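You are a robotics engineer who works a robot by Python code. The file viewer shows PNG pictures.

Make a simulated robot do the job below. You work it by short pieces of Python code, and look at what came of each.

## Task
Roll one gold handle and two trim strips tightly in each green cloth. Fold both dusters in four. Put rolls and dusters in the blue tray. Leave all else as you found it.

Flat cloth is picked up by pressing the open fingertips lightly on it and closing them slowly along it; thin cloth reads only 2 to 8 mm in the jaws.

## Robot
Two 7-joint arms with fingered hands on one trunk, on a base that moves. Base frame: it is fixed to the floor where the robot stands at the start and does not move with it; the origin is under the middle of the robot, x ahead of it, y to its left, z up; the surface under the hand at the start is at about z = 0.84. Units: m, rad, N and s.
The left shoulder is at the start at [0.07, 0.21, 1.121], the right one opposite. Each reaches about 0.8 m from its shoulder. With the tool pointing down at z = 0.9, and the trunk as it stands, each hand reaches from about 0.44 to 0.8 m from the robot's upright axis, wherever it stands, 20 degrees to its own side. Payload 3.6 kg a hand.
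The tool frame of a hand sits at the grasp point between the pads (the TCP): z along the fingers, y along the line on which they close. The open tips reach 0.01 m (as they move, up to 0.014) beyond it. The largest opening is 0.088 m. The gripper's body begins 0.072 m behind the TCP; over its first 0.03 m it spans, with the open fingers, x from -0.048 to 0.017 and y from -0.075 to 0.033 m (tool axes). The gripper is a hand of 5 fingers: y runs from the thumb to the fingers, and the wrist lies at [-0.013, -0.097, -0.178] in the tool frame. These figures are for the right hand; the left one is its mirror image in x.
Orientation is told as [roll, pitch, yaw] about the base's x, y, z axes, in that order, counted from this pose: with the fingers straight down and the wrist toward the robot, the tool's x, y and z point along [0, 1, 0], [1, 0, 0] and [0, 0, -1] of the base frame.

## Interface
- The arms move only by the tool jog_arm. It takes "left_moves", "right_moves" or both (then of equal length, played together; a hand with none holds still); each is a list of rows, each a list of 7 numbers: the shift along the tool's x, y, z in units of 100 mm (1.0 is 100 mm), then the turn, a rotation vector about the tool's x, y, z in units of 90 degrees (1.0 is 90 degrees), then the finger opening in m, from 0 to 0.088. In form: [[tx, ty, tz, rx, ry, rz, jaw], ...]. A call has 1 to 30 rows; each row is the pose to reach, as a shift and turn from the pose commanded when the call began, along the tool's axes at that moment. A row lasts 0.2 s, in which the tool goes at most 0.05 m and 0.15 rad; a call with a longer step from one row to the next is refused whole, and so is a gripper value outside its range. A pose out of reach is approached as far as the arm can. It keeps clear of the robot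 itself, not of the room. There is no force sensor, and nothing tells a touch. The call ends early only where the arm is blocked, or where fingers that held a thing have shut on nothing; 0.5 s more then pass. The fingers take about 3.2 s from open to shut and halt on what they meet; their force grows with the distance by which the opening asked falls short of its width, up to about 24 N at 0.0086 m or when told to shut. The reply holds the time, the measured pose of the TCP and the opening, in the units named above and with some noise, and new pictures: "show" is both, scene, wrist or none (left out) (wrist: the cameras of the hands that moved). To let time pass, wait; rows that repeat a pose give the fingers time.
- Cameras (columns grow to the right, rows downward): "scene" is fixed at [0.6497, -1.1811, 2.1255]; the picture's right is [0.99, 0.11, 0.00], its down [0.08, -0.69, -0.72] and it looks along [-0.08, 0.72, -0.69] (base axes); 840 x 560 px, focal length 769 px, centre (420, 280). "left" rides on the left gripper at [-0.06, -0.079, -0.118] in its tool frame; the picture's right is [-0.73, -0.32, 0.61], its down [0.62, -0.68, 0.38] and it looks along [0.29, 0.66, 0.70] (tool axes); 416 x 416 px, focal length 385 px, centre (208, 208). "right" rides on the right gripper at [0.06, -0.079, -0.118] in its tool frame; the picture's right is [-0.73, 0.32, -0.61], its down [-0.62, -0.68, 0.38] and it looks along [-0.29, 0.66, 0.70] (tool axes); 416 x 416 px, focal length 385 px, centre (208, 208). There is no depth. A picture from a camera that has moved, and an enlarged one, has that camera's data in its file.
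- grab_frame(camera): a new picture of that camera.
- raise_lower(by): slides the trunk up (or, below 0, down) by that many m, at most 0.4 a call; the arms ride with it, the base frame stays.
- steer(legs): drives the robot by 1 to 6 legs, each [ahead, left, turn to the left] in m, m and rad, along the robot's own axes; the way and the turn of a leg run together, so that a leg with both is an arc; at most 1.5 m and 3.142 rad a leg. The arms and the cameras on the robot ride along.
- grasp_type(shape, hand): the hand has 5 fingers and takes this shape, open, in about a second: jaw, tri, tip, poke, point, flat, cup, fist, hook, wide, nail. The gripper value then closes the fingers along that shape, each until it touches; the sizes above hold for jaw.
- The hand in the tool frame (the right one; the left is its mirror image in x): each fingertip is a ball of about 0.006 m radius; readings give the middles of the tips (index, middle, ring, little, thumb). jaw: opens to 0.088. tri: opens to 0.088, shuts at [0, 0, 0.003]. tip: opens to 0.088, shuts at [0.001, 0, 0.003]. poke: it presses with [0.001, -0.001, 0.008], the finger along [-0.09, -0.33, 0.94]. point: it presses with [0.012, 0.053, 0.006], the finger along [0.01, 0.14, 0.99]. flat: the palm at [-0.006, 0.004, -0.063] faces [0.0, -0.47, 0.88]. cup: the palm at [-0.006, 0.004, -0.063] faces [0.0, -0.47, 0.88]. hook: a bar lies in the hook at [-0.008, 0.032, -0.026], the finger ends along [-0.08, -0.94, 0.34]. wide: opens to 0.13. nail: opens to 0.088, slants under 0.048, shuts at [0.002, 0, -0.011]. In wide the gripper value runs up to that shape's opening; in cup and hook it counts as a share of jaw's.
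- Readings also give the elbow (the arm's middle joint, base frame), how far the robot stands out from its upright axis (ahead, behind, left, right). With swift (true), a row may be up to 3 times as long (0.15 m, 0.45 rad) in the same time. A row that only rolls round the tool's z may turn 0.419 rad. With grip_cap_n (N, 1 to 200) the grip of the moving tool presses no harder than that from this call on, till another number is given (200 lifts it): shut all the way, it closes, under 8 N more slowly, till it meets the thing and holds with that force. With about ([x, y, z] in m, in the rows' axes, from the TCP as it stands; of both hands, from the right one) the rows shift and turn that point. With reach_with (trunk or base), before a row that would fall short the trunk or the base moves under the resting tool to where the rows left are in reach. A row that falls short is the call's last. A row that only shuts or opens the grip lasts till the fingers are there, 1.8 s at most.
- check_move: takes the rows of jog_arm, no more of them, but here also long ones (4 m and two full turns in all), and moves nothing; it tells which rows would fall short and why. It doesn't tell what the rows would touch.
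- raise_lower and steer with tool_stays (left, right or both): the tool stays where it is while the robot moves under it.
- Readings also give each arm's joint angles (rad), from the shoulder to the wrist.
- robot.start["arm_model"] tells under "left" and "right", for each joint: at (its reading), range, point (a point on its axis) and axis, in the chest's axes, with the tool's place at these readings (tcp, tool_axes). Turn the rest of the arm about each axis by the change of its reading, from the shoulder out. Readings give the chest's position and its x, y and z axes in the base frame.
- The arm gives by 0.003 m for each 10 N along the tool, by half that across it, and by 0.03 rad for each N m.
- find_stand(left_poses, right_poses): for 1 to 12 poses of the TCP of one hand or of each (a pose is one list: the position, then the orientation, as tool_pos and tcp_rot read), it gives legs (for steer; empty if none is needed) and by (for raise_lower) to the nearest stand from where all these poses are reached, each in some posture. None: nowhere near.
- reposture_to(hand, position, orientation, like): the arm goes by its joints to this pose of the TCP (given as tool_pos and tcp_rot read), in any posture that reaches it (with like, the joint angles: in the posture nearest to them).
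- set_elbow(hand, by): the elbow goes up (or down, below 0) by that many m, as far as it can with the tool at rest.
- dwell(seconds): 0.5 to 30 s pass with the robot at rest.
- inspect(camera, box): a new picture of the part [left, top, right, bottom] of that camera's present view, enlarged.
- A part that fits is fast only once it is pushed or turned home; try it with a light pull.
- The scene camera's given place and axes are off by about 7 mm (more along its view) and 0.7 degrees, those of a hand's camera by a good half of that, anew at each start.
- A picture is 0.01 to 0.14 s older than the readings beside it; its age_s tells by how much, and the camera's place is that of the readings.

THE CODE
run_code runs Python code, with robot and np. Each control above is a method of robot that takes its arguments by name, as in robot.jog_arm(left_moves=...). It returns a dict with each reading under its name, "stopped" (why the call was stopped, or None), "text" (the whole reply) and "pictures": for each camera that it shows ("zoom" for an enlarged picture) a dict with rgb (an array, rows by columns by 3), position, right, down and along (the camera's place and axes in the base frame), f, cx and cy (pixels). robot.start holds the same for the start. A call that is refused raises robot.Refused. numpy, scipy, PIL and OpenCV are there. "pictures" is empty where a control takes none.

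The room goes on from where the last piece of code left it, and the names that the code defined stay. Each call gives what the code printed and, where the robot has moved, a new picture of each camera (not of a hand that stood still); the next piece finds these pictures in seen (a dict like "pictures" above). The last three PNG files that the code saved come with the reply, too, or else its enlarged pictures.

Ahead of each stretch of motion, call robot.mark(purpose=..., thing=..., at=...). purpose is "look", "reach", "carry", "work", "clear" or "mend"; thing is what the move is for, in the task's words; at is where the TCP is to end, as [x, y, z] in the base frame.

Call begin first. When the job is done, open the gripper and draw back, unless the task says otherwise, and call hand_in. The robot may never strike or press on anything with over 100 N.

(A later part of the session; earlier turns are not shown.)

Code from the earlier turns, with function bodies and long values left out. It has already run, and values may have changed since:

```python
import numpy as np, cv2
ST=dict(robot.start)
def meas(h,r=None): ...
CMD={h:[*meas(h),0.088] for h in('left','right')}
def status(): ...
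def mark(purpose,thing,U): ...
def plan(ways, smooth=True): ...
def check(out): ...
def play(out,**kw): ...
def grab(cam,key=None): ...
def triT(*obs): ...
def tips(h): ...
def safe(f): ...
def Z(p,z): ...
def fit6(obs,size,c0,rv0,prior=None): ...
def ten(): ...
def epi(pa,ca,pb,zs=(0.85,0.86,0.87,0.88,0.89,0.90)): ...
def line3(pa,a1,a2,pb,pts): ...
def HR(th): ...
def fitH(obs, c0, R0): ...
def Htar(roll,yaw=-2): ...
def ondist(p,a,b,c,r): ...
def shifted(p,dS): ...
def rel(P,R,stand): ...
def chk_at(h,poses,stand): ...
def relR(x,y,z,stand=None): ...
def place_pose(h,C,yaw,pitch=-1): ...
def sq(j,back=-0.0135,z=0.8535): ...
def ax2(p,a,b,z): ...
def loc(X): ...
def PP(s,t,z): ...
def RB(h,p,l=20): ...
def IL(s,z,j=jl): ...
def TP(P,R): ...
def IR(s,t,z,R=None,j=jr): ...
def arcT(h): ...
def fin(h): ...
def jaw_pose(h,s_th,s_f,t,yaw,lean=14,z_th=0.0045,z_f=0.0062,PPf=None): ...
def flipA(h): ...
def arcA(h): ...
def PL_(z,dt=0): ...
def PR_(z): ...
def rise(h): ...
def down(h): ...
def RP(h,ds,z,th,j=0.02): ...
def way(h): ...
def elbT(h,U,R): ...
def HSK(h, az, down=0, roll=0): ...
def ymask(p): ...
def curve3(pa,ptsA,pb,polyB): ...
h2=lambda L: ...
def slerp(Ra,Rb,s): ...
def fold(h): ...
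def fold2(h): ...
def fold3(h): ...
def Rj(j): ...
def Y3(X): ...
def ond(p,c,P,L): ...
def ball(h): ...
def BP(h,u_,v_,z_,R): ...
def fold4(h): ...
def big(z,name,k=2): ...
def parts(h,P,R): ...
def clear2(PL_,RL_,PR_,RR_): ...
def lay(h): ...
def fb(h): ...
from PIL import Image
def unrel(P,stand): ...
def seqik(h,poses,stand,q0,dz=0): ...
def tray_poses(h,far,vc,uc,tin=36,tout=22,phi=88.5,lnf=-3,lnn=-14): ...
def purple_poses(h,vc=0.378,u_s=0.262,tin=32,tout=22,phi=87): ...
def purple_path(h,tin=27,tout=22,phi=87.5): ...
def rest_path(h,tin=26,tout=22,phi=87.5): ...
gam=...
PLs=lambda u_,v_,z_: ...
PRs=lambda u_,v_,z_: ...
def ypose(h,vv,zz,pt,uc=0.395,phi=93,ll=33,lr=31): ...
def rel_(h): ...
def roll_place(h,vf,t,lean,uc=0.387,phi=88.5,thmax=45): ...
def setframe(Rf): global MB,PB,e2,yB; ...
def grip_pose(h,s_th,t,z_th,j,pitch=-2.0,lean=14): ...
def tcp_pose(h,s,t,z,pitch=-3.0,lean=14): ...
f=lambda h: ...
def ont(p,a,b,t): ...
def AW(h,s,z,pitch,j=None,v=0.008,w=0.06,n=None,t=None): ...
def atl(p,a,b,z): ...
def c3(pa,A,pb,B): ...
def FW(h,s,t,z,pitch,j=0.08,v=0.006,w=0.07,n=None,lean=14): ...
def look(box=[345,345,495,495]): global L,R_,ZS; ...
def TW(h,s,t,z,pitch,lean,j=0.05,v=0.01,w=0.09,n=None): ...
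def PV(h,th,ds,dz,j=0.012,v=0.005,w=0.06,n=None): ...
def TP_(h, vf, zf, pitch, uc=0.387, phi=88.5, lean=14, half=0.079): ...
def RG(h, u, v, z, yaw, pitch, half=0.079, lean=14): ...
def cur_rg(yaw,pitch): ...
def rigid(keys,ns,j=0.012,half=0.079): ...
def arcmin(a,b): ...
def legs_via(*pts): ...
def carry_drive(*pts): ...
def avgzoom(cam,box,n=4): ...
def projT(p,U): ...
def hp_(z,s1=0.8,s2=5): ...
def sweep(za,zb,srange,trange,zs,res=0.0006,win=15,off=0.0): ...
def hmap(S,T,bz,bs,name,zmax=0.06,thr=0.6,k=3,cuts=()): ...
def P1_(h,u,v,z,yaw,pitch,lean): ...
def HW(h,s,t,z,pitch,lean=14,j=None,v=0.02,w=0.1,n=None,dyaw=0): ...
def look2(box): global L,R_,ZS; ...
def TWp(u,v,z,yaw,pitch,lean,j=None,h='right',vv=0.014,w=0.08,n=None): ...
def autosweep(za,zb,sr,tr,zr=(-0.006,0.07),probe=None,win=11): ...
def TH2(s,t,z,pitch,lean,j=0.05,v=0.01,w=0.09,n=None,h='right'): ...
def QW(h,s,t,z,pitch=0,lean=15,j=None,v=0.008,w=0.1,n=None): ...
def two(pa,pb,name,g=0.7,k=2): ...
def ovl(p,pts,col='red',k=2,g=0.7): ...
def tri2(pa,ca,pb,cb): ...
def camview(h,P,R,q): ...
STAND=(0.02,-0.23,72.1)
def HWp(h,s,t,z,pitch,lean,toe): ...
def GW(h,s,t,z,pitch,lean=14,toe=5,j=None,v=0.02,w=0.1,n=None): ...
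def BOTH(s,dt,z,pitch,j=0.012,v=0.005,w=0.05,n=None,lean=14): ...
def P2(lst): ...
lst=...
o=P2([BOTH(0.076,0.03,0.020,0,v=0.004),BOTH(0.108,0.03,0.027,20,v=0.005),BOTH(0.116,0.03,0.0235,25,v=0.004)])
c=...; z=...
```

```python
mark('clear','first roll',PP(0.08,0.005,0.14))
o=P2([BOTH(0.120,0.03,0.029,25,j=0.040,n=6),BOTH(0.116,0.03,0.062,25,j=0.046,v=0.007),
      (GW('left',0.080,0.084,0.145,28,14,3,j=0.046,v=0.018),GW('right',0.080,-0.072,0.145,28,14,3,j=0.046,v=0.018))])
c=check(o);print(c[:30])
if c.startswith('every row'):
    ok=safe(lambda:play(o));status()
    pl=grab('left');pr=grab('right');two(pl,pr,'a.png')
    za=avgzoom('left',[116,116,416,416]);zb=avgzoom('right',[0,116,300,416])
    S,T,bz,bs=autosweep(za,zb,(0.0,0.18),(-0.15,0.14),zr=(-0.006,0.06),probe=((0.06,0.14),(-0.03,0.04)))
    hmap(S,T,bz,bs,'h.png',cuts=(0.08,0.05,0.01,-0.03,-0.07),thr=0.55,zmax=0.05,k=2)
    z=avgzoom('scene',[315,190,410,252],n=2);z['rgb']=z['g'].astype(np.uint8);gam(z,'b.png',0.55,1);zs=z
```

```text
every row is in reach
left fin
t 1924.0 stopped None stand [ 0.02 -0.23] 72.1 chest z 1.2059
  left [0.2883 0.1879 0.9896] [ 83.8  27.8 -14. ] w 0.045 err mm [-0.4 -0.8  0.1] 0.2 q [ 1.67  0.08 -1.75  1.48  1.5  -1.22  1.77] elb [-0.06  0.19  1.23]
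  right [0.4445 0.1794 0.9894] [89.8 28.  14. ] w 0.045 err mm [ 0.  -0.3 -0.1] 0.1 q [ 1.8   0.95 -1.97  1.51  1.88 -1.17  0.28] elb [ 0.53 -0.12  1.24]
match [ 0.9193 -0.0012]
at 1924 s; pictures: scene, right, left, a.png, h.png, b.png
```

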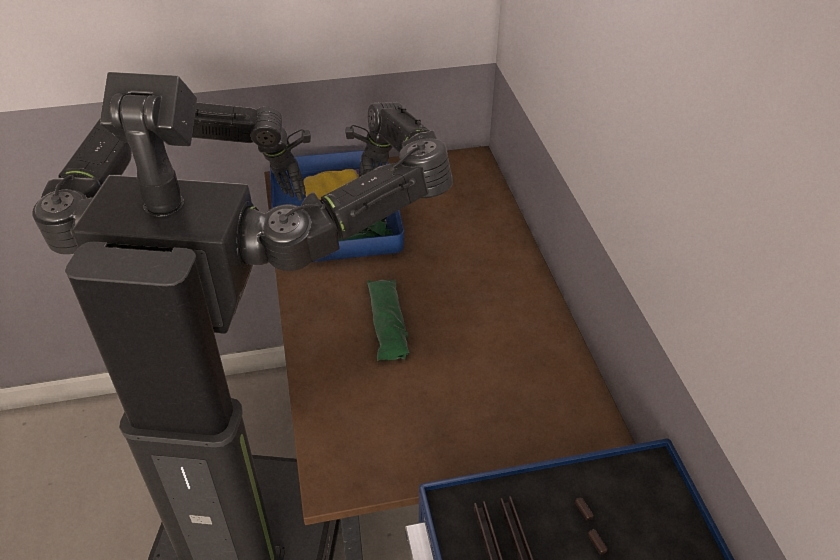

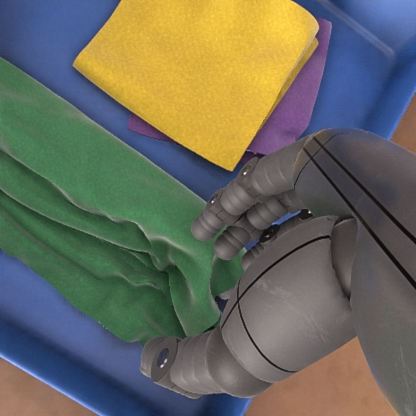

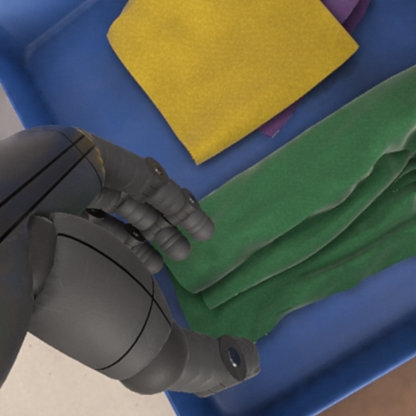

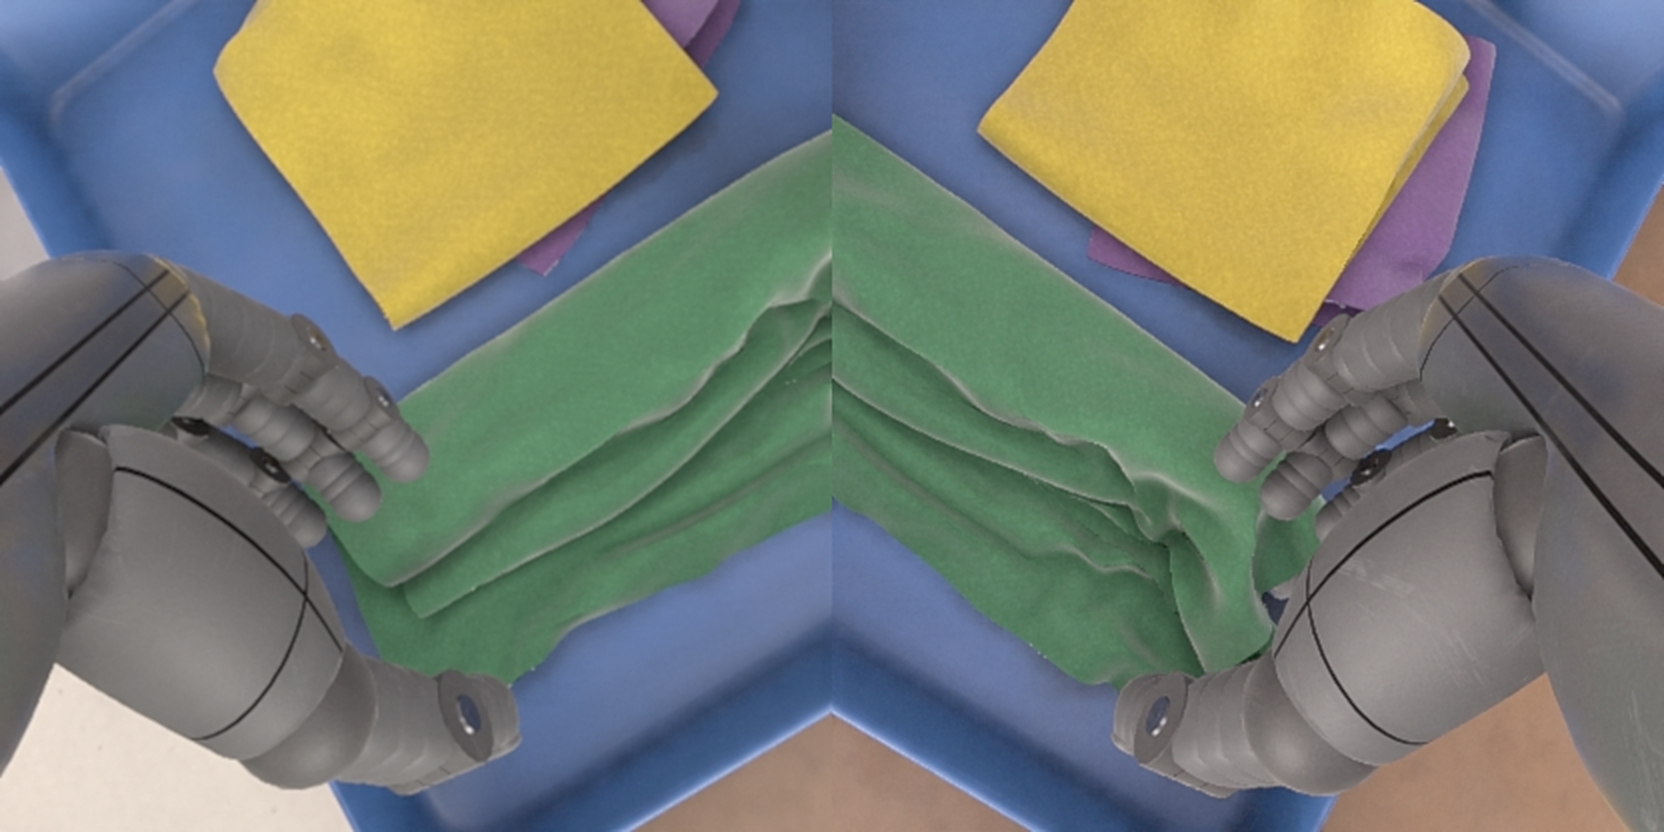

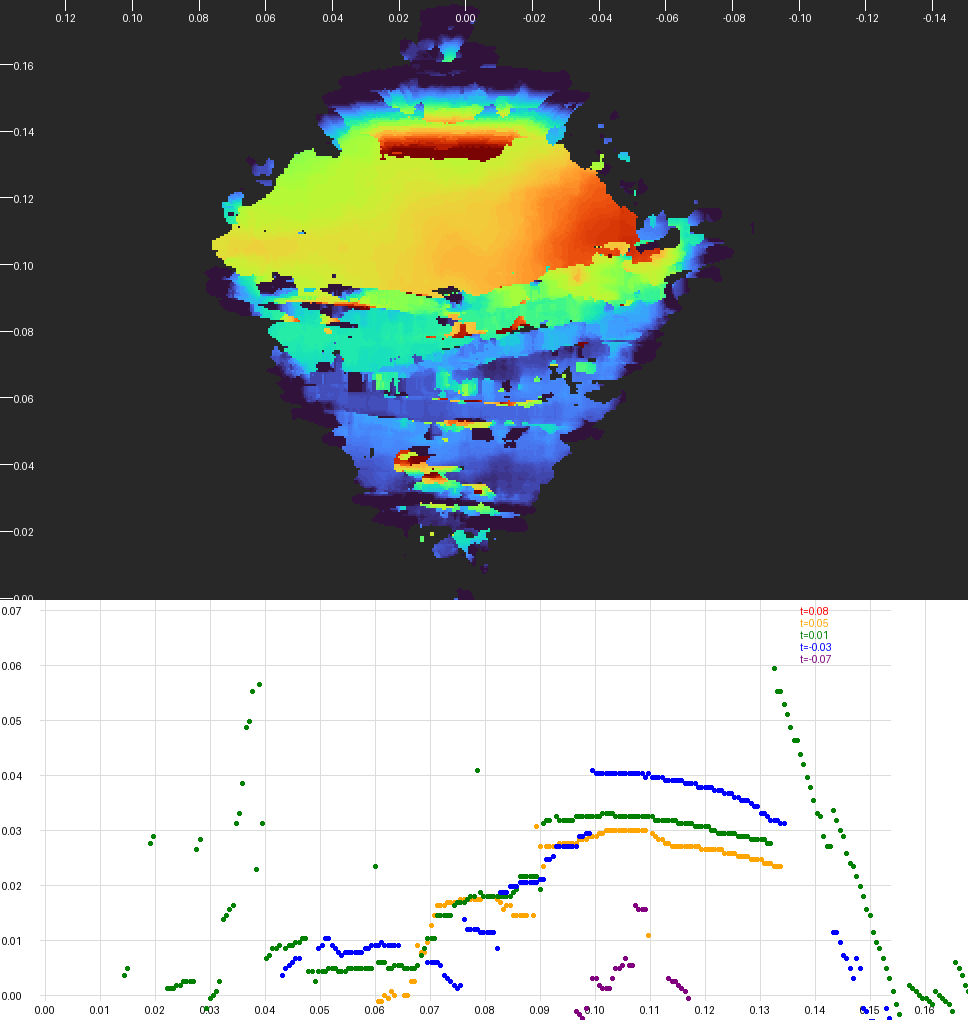

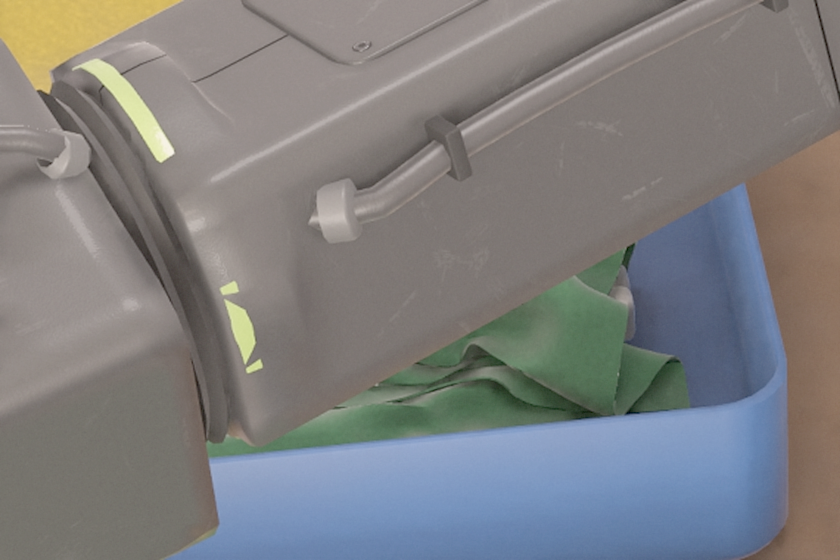

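```python
def ovz(z,pts,name,g=0.6,k=2,col='red'):
    z=dict(z)
    if 'g' in z: z['rgb']=z['g'].astype(np.uint8)
    ovl(z,pts,col=col,k=k,g=g).save(name)
zr=avgzoom('right',[60,180,250,370],n=3);zl=avgzoom('left',[150,180,340,370],n=3)
g1=[(s,t,0.012) for s in np.arange(0.04,0.141,0.02) for t in np.arange(-0.14,0.15,0.02)]
ovz(zr,g1,'a.png');ovz(zl,g1,'b.png')
print('far corners',atl(pl,27,52,0),atl(pr,393,53,0))
```

```text
far corners [0.3665 0.1497 0.    ] [ 0.371  -0.1436  0.    ]
at 1924 s; pictures: a.png, b.png
```

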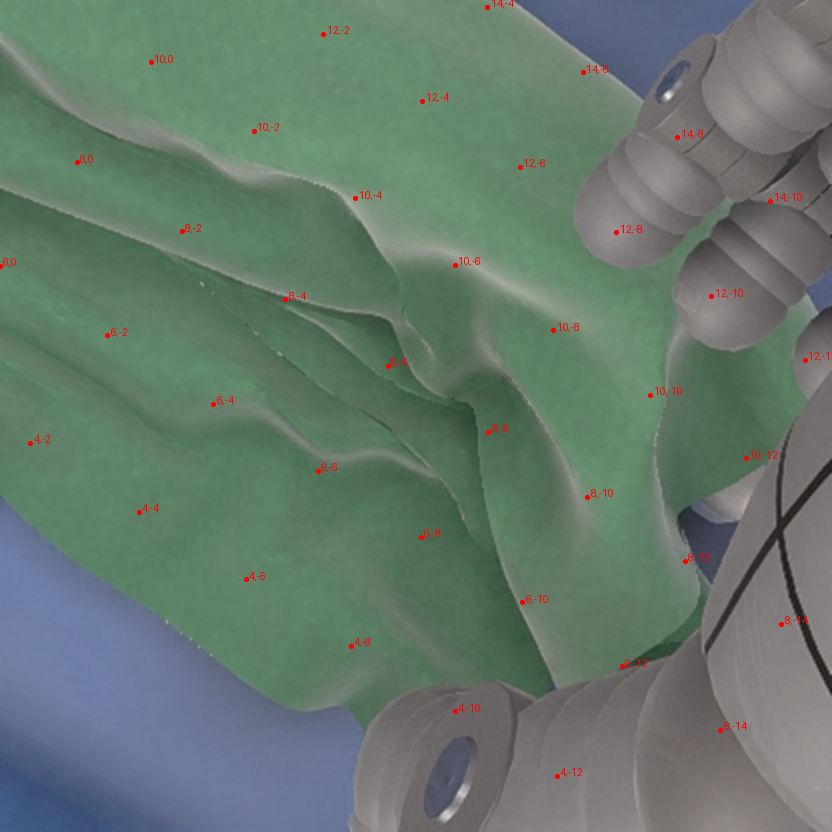

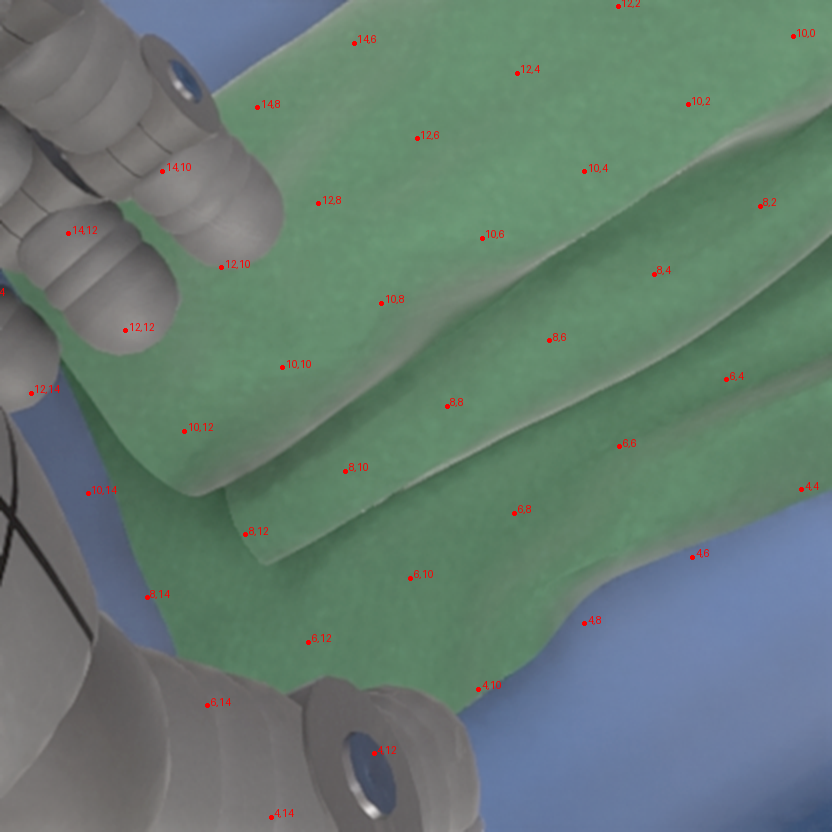

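```python
z=avgzoom('scene',[368,214,400,238],n=6);z['rgb']=z['g'].astype(np.uint8);gam(z,'b.png',0.55,1);zs=z
z2=avgzoom('right',[185,255,255,325],n=4);z2['rgb']=z2['g'].astype(np.uint8);gam(z2,'a.png',0.55,2)
```

```text
at 1924 s; pictures: b.png, a.png
```

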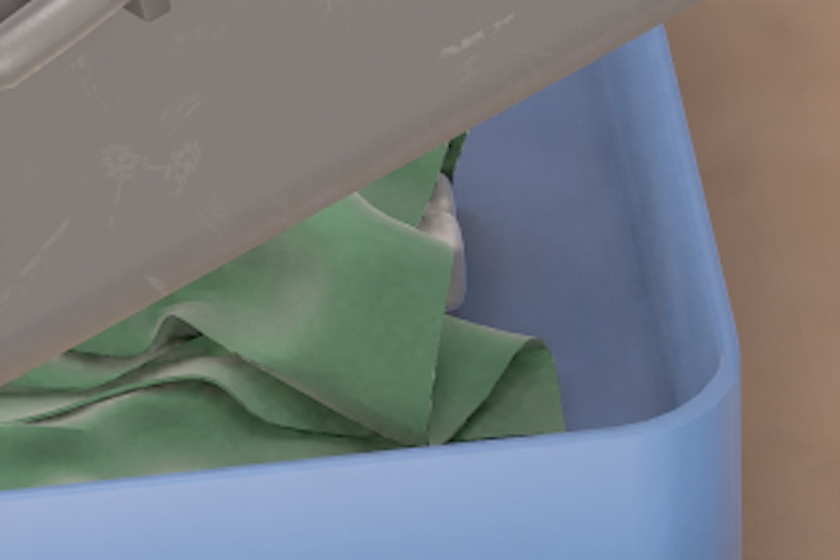

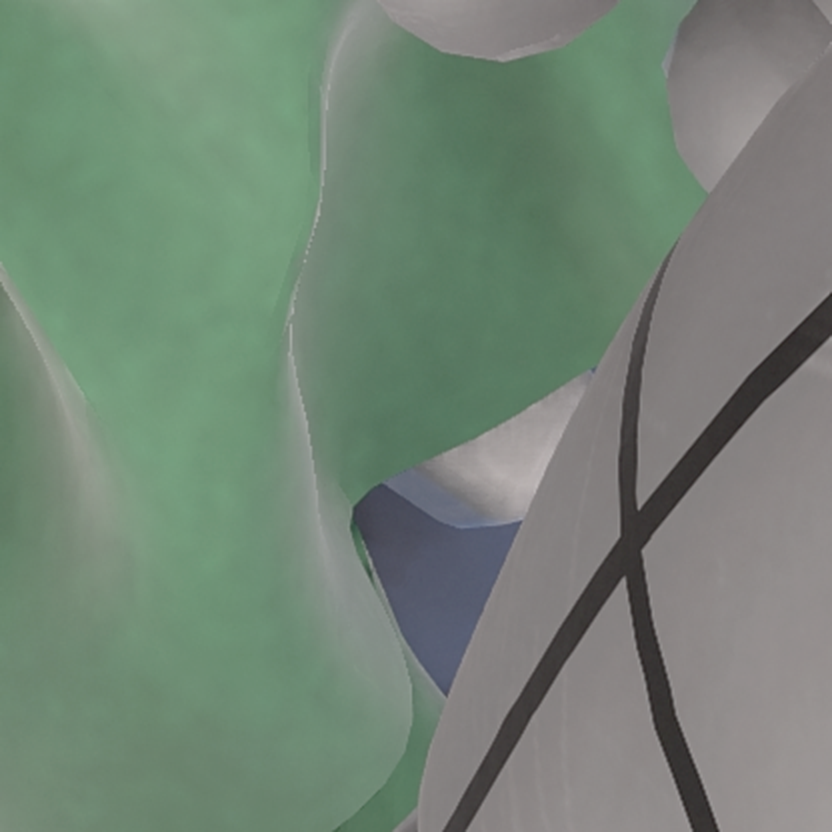

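```python
for nm,obs in (('kink',((zs,452,245),(z2,205,370))),('apexL',((zs,172,315),(zr,235,200))),('ridge',((zs,355,192),(z2,146,165))),('strip',((zs,455,300),(z2,230,262)))):
    X,e=triT(*obs);print(nm,loc(X),e)
print(atl(zs,428,442,0.004),atl(zs,452,225,0.012),atl(zs,445,180,0.012))
for nm,lp,rp in (('belly',HWp('left',0.076,0.092,0.012,0,4,10),HWp('right',0.078,-0.096,0.016,-10,4,20)),):
    print(clear2(*lp,*rp)[0],[(np.round(r[0],4),np.round(r[1],2),np.round(r[3],2)) for h,x in(('left',lp),('right',rp)) for r in seqik(h,[x],STAND,ST[h+'_joint angles'])])
for s in(0.05,0.076):
  for lean,toe in((2,0),(2,10),(2,20),(4,15),(14,5)):
    x=HWp('left',s,0.092,0.009,0,lean,toe);r=seqik('left',[x],STAND,[1.36,0.02,-1.74,1.22,1.21,-1.11,1.6])[0];print(s,lean,toe,np.round(r[0],4),np.round(r[1],2),np.round(r[3],2))
```

```text
kink [ 0.0752 -0.1199  0.0302] [0.0003, 0.0003]
apexL [ 0.0826 -0.0744  0.0153] [0.0003, 0.0003]
ridge [ 0.0915 -0.104   0.029 ] [0.0021, 0.0021]
strip [ 0.0886 -0.1218  0.0075] [0.0006, 0.0006]
[ 0.0581 -0.1128  0.004 ] [ 0.1019 -0.1226  0.012 ] [ 0.1135 -0.123   0.012 ]
(0.138, 'cam', 'cam') [(np.float64(0.0), np.float64(0.18), array([ 1.5 , -0.09, -2.07,  1.54,  0.82, -1.23,  2.06])), (np.float64(0.0), np.float64(0.87), array([ 1.05,  1.21, -1.51,  1.64,  1.75, -0.38, -0.43]))]
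0.05 2 0 0.0001 0.07 [ 1.54 -0.21 -2.12  1.51  0.96 -1.34  2.25]
0.05 2 10 0.0 0.11 [ 1.49 -0.13 -2.07  1.58  0.83 -1.31  2.09]
0.05 2 20 0.0 0.16 [ 1.44 -0.05 -2.01  1.62  0.72 -1.25  1.92]
0.05 4 15 0.0 0.13 [ 1.44 -0.06 -2.02  1.62  0.73 -1.28  2.01]
0.05 14 5 0.0001 0.1 [ 1.38  0.   -1.98  1.68  0.61 -1.31  2.25]
0.076 2 0 0.0001 0.09 [ 1.51 -0.17 -2.09  1.45  0.93 -1.32  2.16]
0.076 2 10 0.0 0.13 [ 1.46 -0.09 -2.02  1.52  0.8  -1.29  2.  ]
0.076 2 20 0.0 0.21 [ 1.43 -0.02 -1.99  1.56  0.72 -1.21  1.84]
0.076 4 15 0.0 0.18 [ 1.43 -0.03 -1.99  1.56  0.73 -1.23  1.93]
0.076 14 5 0.0 0.15 [ 1.37  0.03 -1.95  1.62  0.61 -1.26  2.18]
at 1924 s; pictures: none, as the robot has not moved
```

```python
mark('reach','green cloth of the first roll',PP(0.076,0.0,0.018))
o=P2([(GW('left',0.070,0.091,0.055,4,4,6,j=0.016,v=0.014,w=0.08),GW('right',0.080,-0.096,0.060,-4,2,0,j=0.026,v=0.014,w=0.08)),
      (GW('left',0.0715,0.091,0.0135,0,3,6,j=0.016,v=0.006),GW('right',0.080,-0.098,0.0228,-8,0,0,j=0.026,v=0.006))])
print(min(clear2(a[0],a[1],b[0],b[1])[0] for a,b in zip(o['left'],o['right'])))
c=check(o);print(c[:30])
if c.startswith('every row'):
    ok=safe(lambda:play(o));status()
    for h in('left','right'): print(loc(tips(h)))
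    pl=grab('left');pr=grab('right');two(pl,pr,'a.png')
```

```text
(0.084, 'cam', 'cam')
every row is in reach
left fin
t 1927.6 stopped None stand [ 0.02  -0.231] 72.1 chest z 1.2068
  left [0.281  0.1804 0.8661] [80.6 -1.  -3. ] w 0.0155 err mm [-0.3 -0.2  8.1] 1.0 q [ 1.38 -0.06 -1.9   1.54  0.72 -1.43  1.99] elb [-0.02  0.17  1.14]
  right [0.4694 0.1765 0.8687] [87. -8. -0.] w 0.027 err mm [-1.1 -1.7  1.4] 0.3 q [ 1.44  1.2  -1.99  1.84  0.58 -0.45  1.05] elb [ 0.55 -0.19  1.18]
[[0.0844 0.0845 0.0191]
 [0.0828 0.0988 0.0185]
 [0.0875 0.1128 0.0211]
 [0.0912 0.1254 0.0295]
 [0.0567 0.0927 0.018 ]]
[[ 0.0976 -0.0929  0.0244]
 [ 0.0972 -0.106   0.0243]
 [ 0.0957 -0.1198  0.0272]
 [ 0.0959 -0.1323  0.0368]
 [ 0.0598 -0.0963  0.0191]]
at 1928 s; pictures: scene, right, left, a.png
```

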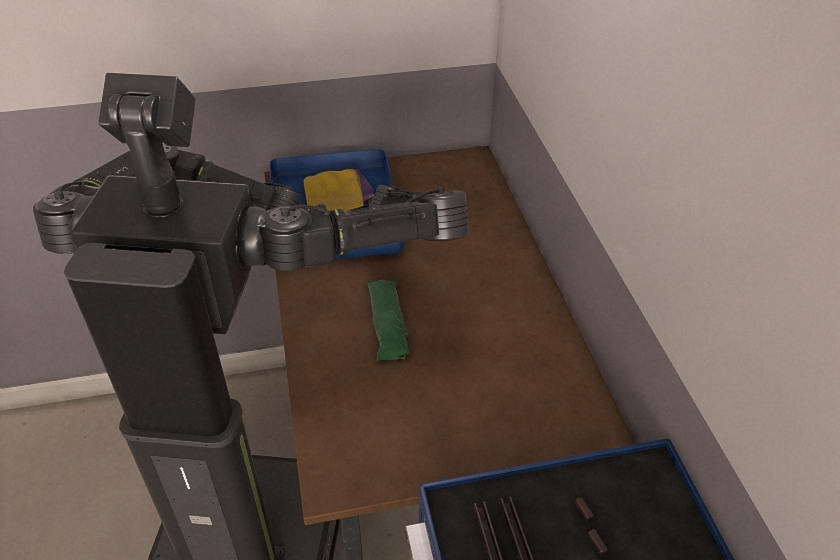

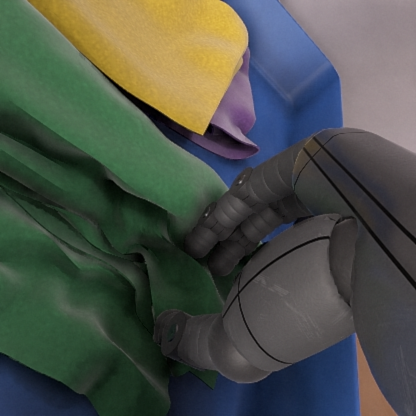

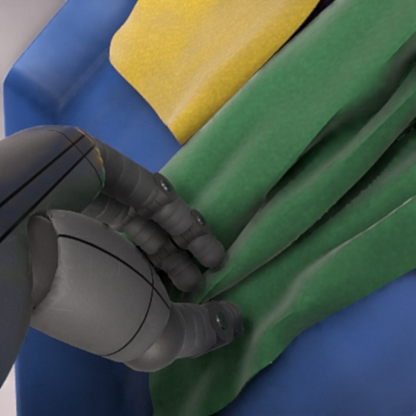

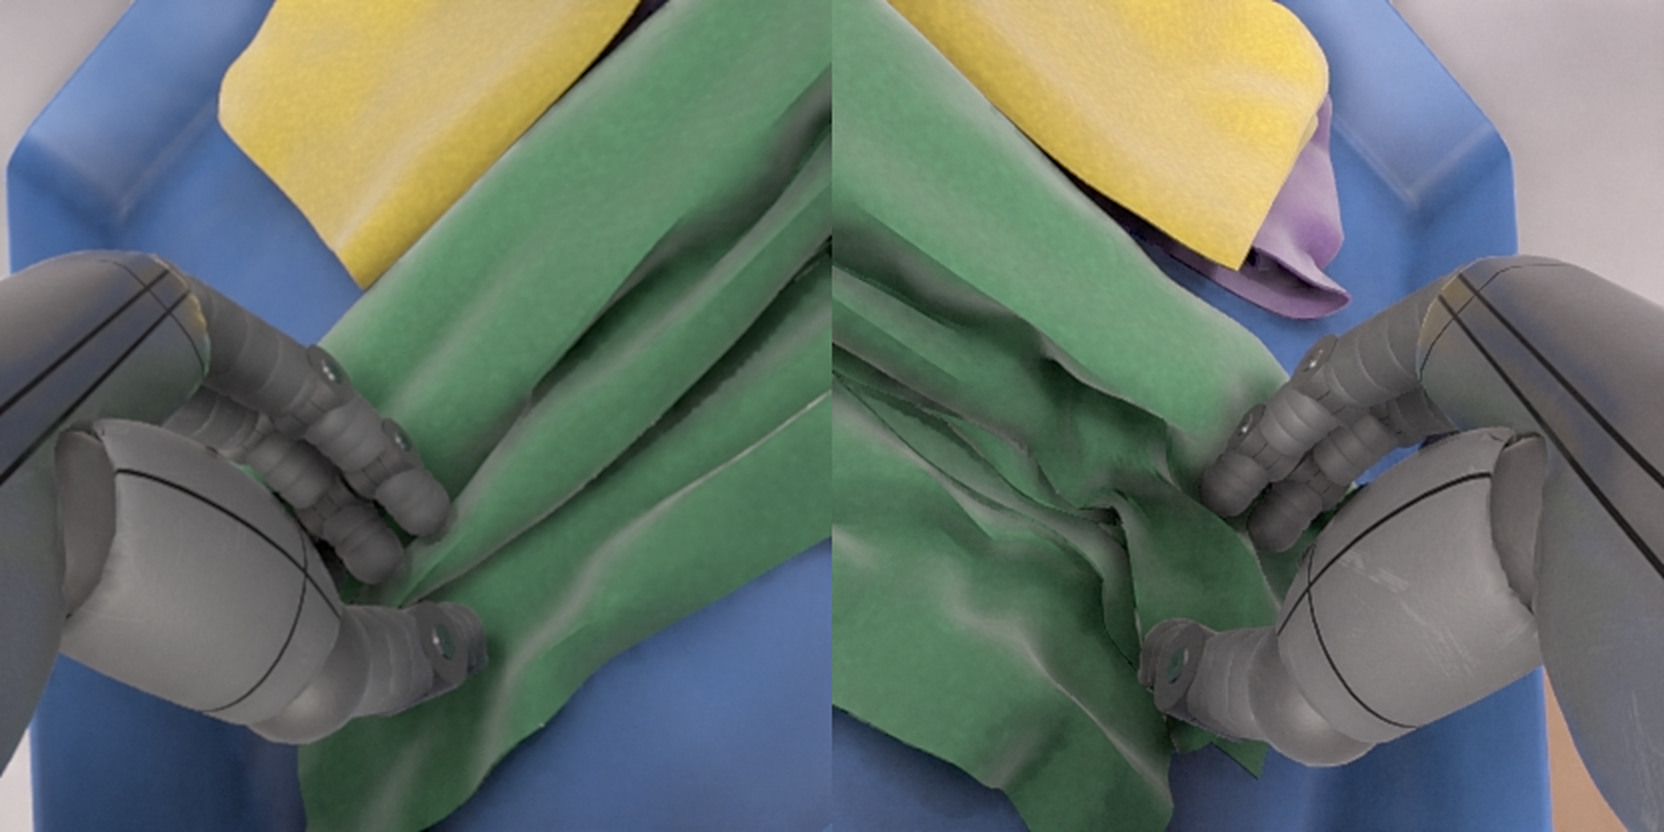

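```python
mark('reach','green cloth of the first roll',PP(0.09,0.0,0.025))
RRr=lambda j,n=None:GW('right',0.080,-0.098,0.0235,-8,0,0,j=j,n=n)
o=P2([(GW('left',0.075,0.090,0.042,2,3,10,j=0.022,v=0.008),RRr(0.026)),(GW('left',0.096,0.088,0.044,2,3,12,j=0.032,v=0.007),RRr(0.026)),(GW('left',0.096,0.088,0.0275,2,3,12,j=0.032,v=0.005),RRr(0.026))])
c=check(o);print(c[:30])
if c.startswith('every row'):
    ok=safe(lambda:play(o));status()
    el=meas('left')[0][2]-CMD['left'][0][2];print(loc(tips('left')))
    if ok and el<0.004:
        o=P2([(GW('left',0.096,0.088,0.0275,2,3,12,j=0.0,n=9),RRr(0.0,9))])
        ok=safe(lambda:play(o,grip_cap_n=22));status()
        for h in('left','right'): print(loc(tips(h)))
    pl=grab('left');pr=grab('right');two(pl,pr,'a.png')
```

```text
every row is in reach
left fin
t 1931.6 stopped None stand [ 0.02 -0.23] 72.1 chest z 1.2043
  left [0.2856 0.2047 0.8784] [74.7  1.2 -3.1] w 0.0298 err mm [-0.  -0.2  6.4] 0.8 q [ 1.45 -0.02 -1.91  1.51  0.81 -1.28  1.85] elb [-0.03  0.18  1.16]
  right [0.4713 0.1784 0.8683] [87.  -7.9  0. ] w 0.0198 err mm [0.8 0.2 0.3] 0.3 q [ 1.45  1.2  -1.99  1.84  0.6  -0.45  1.03] elb [ 0.55 -0.19  1.18]
[[0.1144 0.0792 0.0297]
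 [0.1204 0.0927 0.0291]
 [0.1223 0.1054 0.0321]
 [0.1275 0.119  0.0403]
 [0.0727 0.0932 0.0315]]
at 1932 s; pictures: scene, right, left, a.png
```

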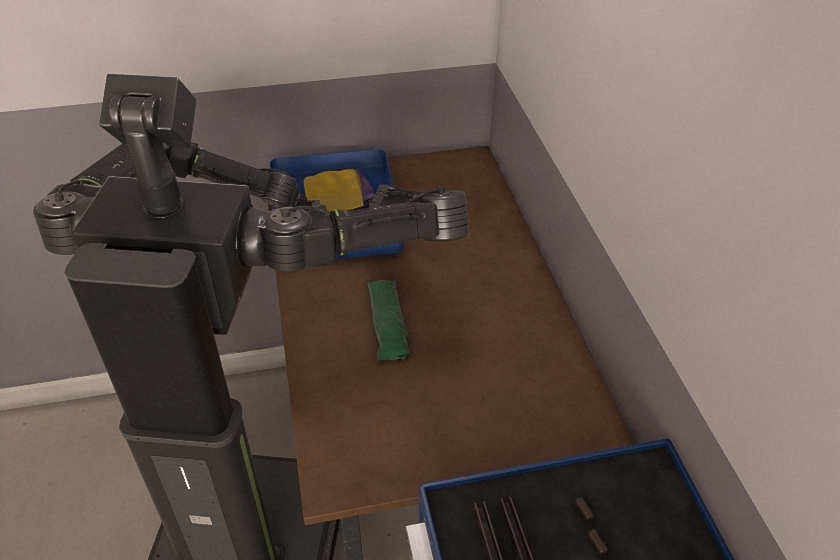

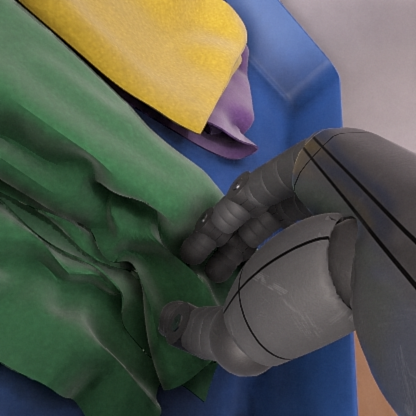

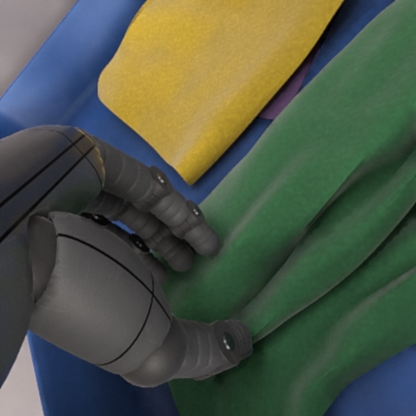

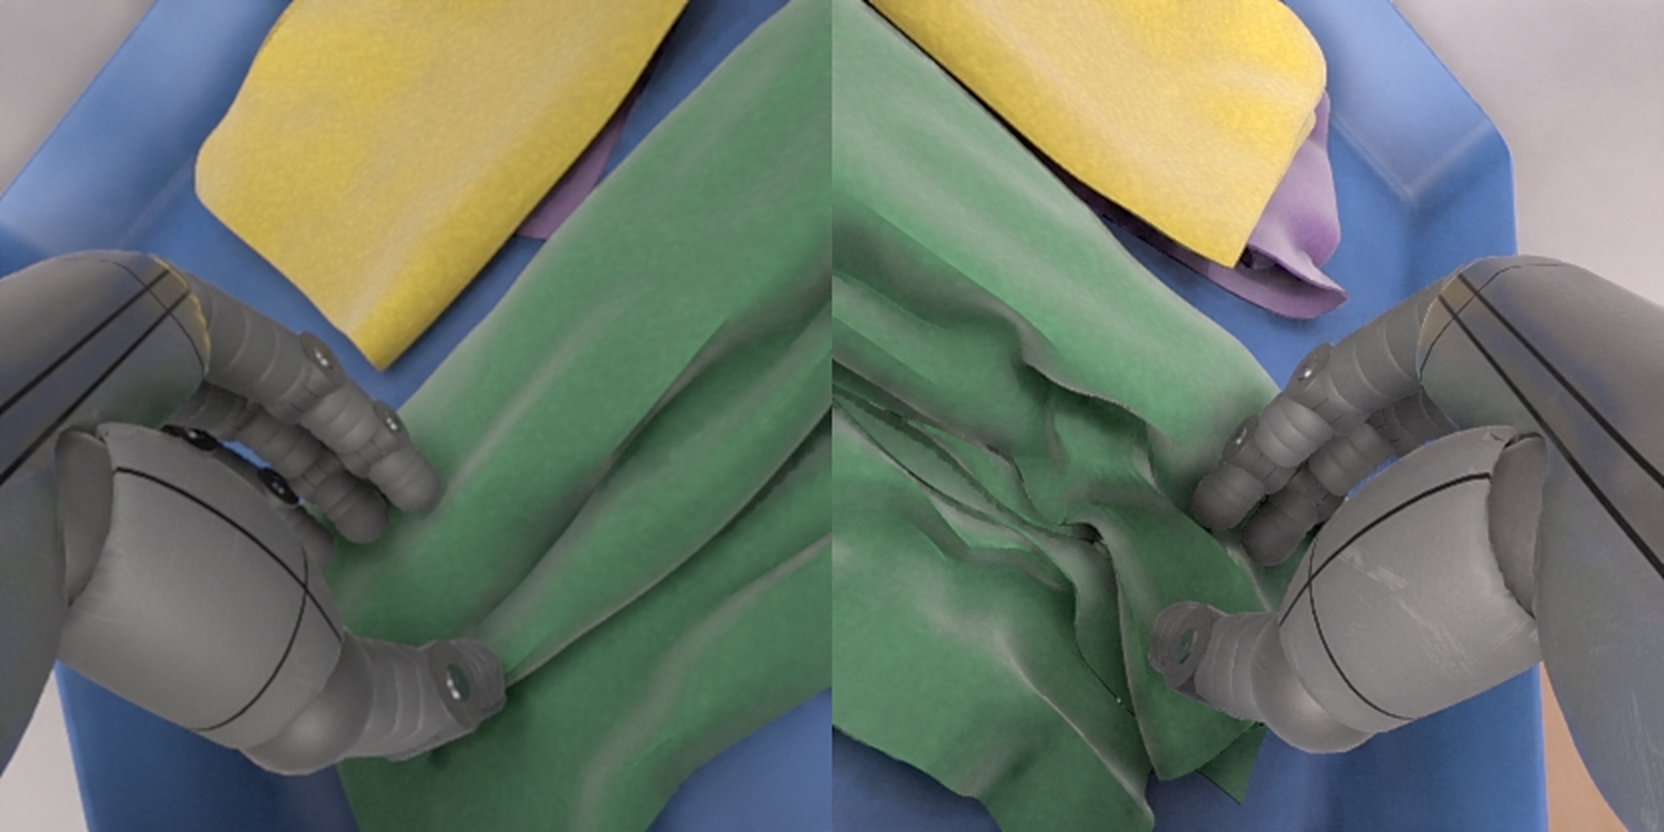

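```python
o=plan({'left':[GW('left',0.094,0.088,0.040,0,3,14,j=0.024,v=0.007),GW('left',0.0845,0.086,0.036,-3,3,15,j=0.014,v=0.005),GW('left',0.0845,0.086,0.0205,-3,3,15,j=0.014,v=0.004)]})
c=check(o);print(c[:30])
if c.startswith('every row'):
    ok=safe(lambda:play(o));status()
    el=meas('left')[0][2]-CMD['left'][0][2];print(loc(tips('left')))
    pl=grab('left');pr=grab('right');two(pl,pr,'a.png')
```

```text
every row is in reach
left fin
t 1934.6 stopped None stand [ 0.02 -0.23] 72.1 chest z 1.2063
  left [0.2869 0.1927 0.8659] [71.7 -3.  -2.9] w 0.0143 err mm [-0.1 -0.6  0.9] 0.1 q [ 1.4  -0.03 -1.93  1.56  0.66 -1.31  1.89] elb [-0.03  0.17  1.14]
  right [0.4716 0.1791 0.8679] [86.9 -7.9  0. ] w 0.0198 err mm [ 1.2  0.9 -0.1] 0.2 q [ 1.44  1.19 -1.99  1.84  0.59 -0.45  1.04] elb [ 0.55 -0.19  1.18]
[[0.0939 0.0774 0.0193]
 [0.098  0.0917 0.0181]
 [0.1023 0.1048 0.0212]
 [0.1075 0.1183 0.0306]
 [0.0713 0.0903 0.0192]]
at 1935 s; pictures: scene, left, a.png
```

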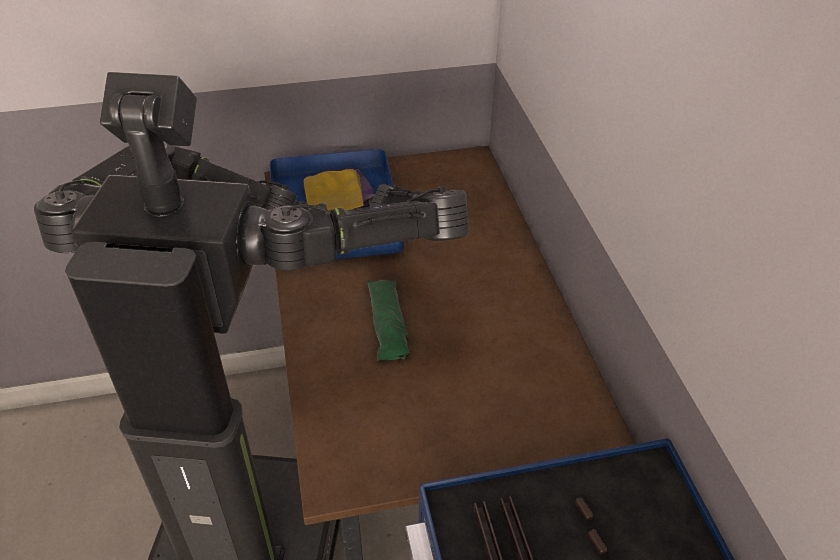

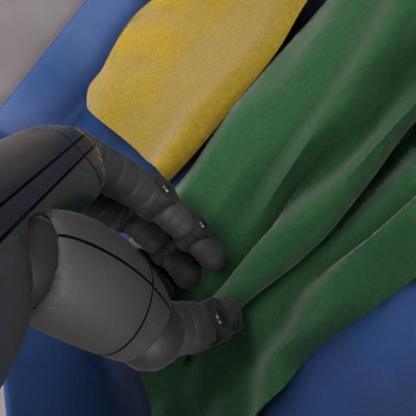

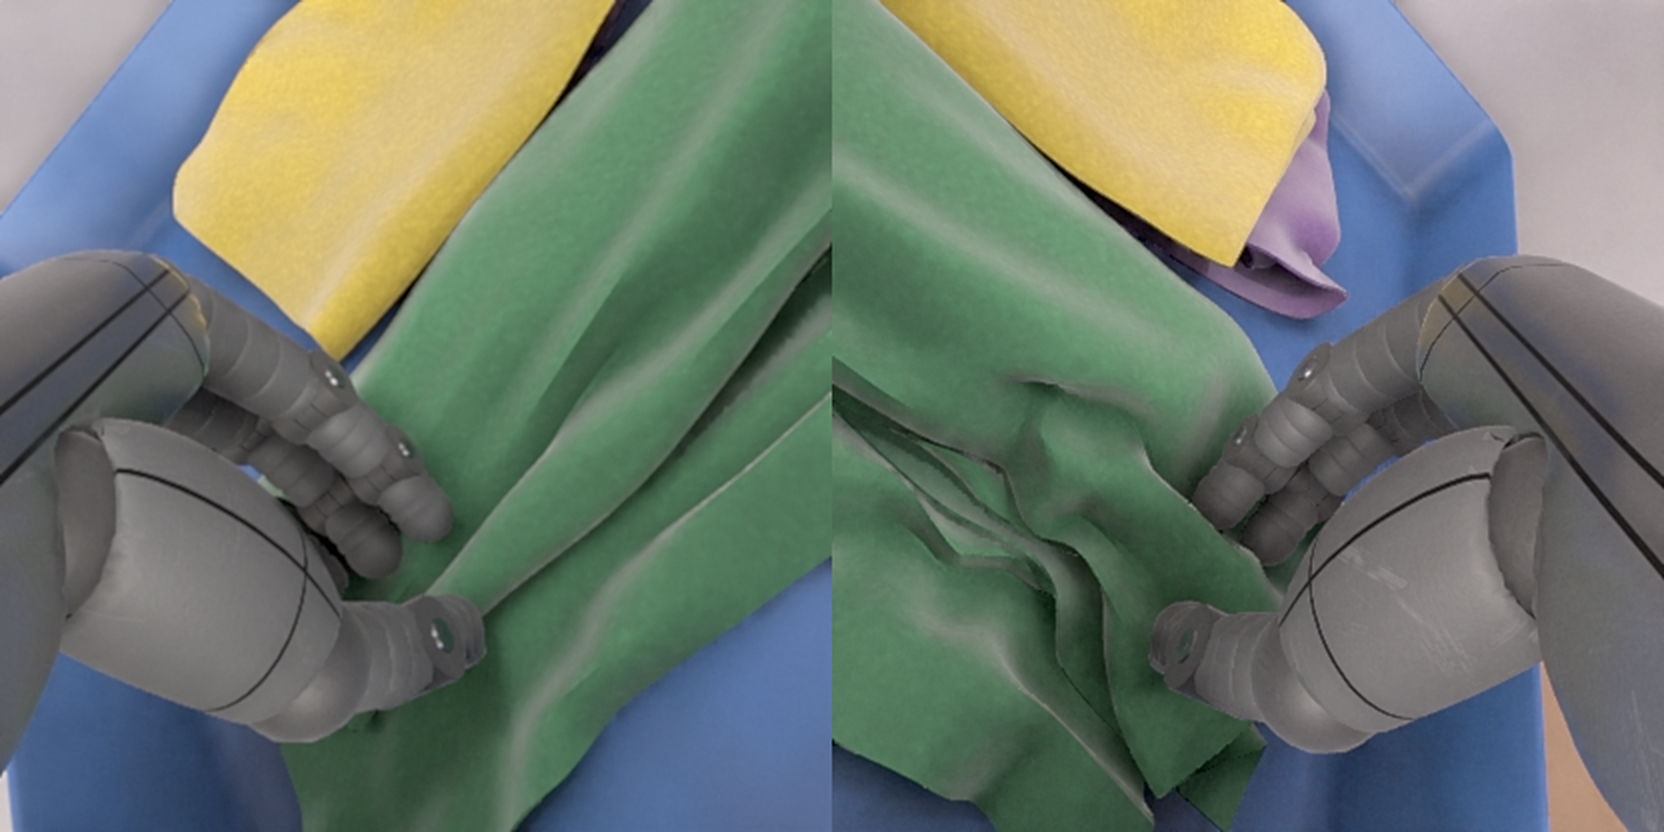

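```python
o=plan({'left':[GW('left',0.0845,0.086,0.0178,-3,3,15,j=0.014,n=2)]})
ok=safe(lambda:play(o));el=meas('left')[0][2]-CMD['left'][0][2];print(el,loc(tips('left'))[[0,1,4]])
zl_=0.0178+max(0,el-0.0015)
if el<0.0012:
    o=plan({'left':[GW('left',0.0835,0.086,0.0145,-3,3,15,j=0.014,n=2)]});ok=safe(lambda:play(o));el=meas('left')[0][2]-CMD['left'][0][2];print(el);zl_=0.0145+max(0,el-0.0015)
o=P2([(GW('left',0.0835,0.086,zl_,-3,3,15,j=0.0,n=7),GW('right',0.080,-0.098,0.0235,-8,0,0,j=0.0,n=7))])
ok=safe(lambda:play(o,grip_cap_n=22));status()
for h in('left','right'): print(loc(tips(h)))
pl=grab('left');pr=grab('right');two(pl,pr,'a.png')
```

```text
0.0007999999999999119 [[0.097  0.0764 0.0165]
 [0.0996 0.0911 0.0152]
 [0.0717 0.0902 0.0164]]
0.00019999999999997797
t 1940.1 stopped None stand [ 0.02 -0.23] 72.1 chest z 1.2063
  left [0.2868 0.1921 0.8586] [71.7 -2.9 -2.9] w 0.0 err mm [-0.2 -0.2 -0.4] 0.1 q [ 1.39 -0.03 -1.94  1.55  0.65 -1.3   1.9 ] elb [-0.03  0.17  1.14]
  right [0.4715 0.1792 0.8681] [87.  -7.9  0. ] w 0.0 err mm [1.1 1.  0.1] 0.3 q [ 1.44  1.2  -1.99  1.84  0.59 -0.45  1.04] elb [ 0.55 -0.19  1.18]
[[0.0899 0.0747 0.011 ]
 [0.087  0.0947 0.0117]
 [0.0895 0.1084 0.0123]
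 [0.0943 0.1211 0.0217]
 [0.0851 0.0845 0.0159]]
[[ 0.0824 -0.0934  0.0206]
 [ 0.0824 -0.1083  0.0205]
 [ 0.0804 -0.1222  0.0228]
 [ 0.0794 -0.1351  0.0332]
 [ 0.0853 -0.0994  0.0233]]
at 1940 s; pictures: scene, right, left, a.png
```

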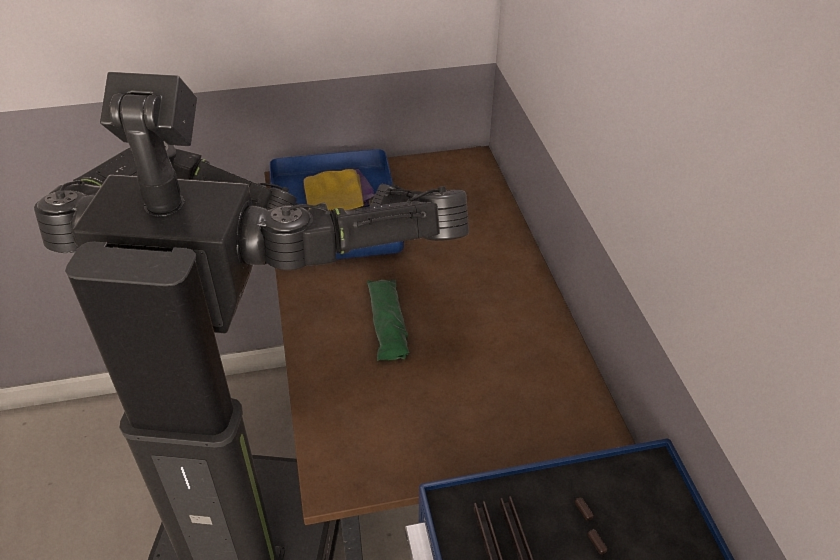

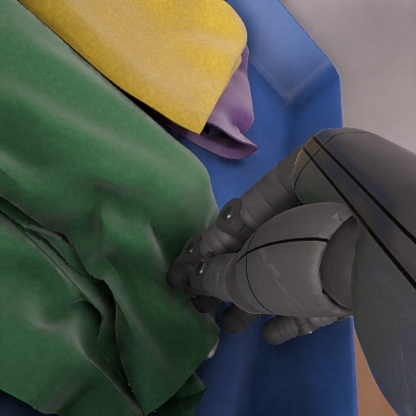

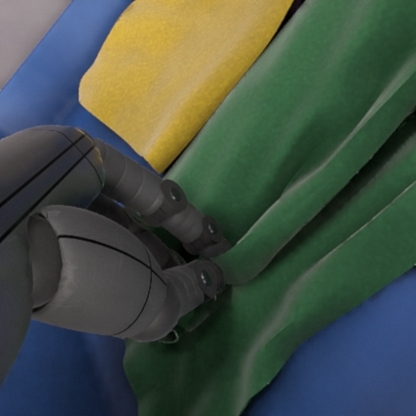

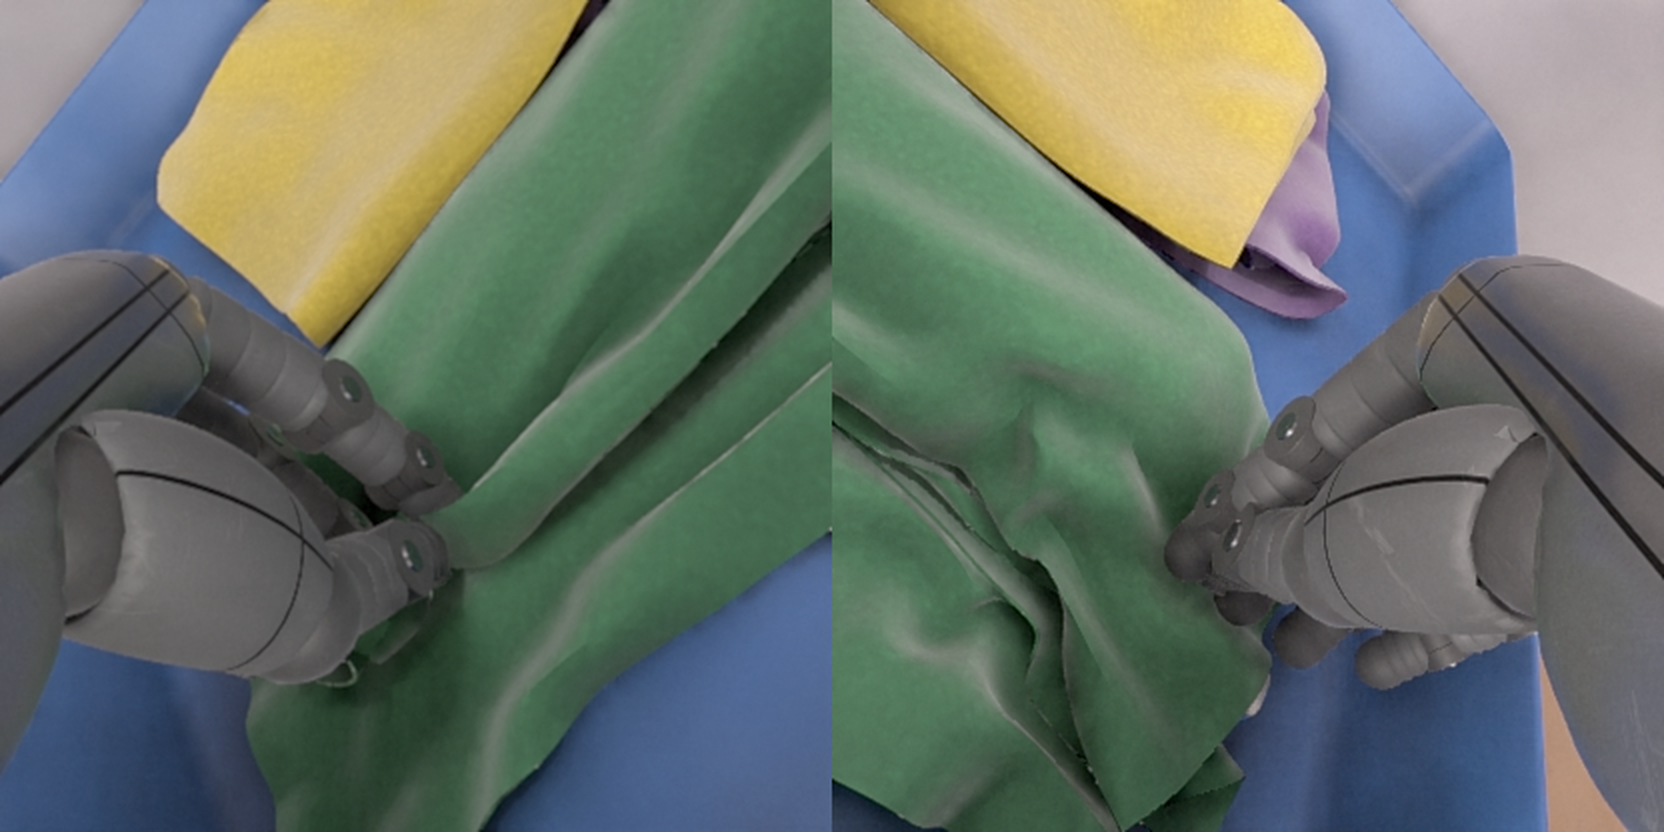

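```python
print('strip end',atl(pr,211,350,0.008),'corner',atl(pr,146,412,0.004),'kink',atl(pr,219,328,0.016))
z=avgzoom('left',[150,220,290,360],n=2);z['rgb']=z['g'].astype(np.uint8);gam(z,'a.png',0.5,2)
zr=avgzoom('right',[40,200,256,416],n=2);ovz(zr,[(s,t,0.012) for s in np.arange(0.04,0.141,0.01) for t in np.arange(-0.14,0.0,0.02)],'b.png',g=0.5)
```

```text
strip end [ 0.0698 -0.1245  0.008 ] corner [ 0.0371 -0.1076  0.004 ] kink [ 0.075 -0.12   0.016]
at 1940 s; pictures: a.png, b.png
```

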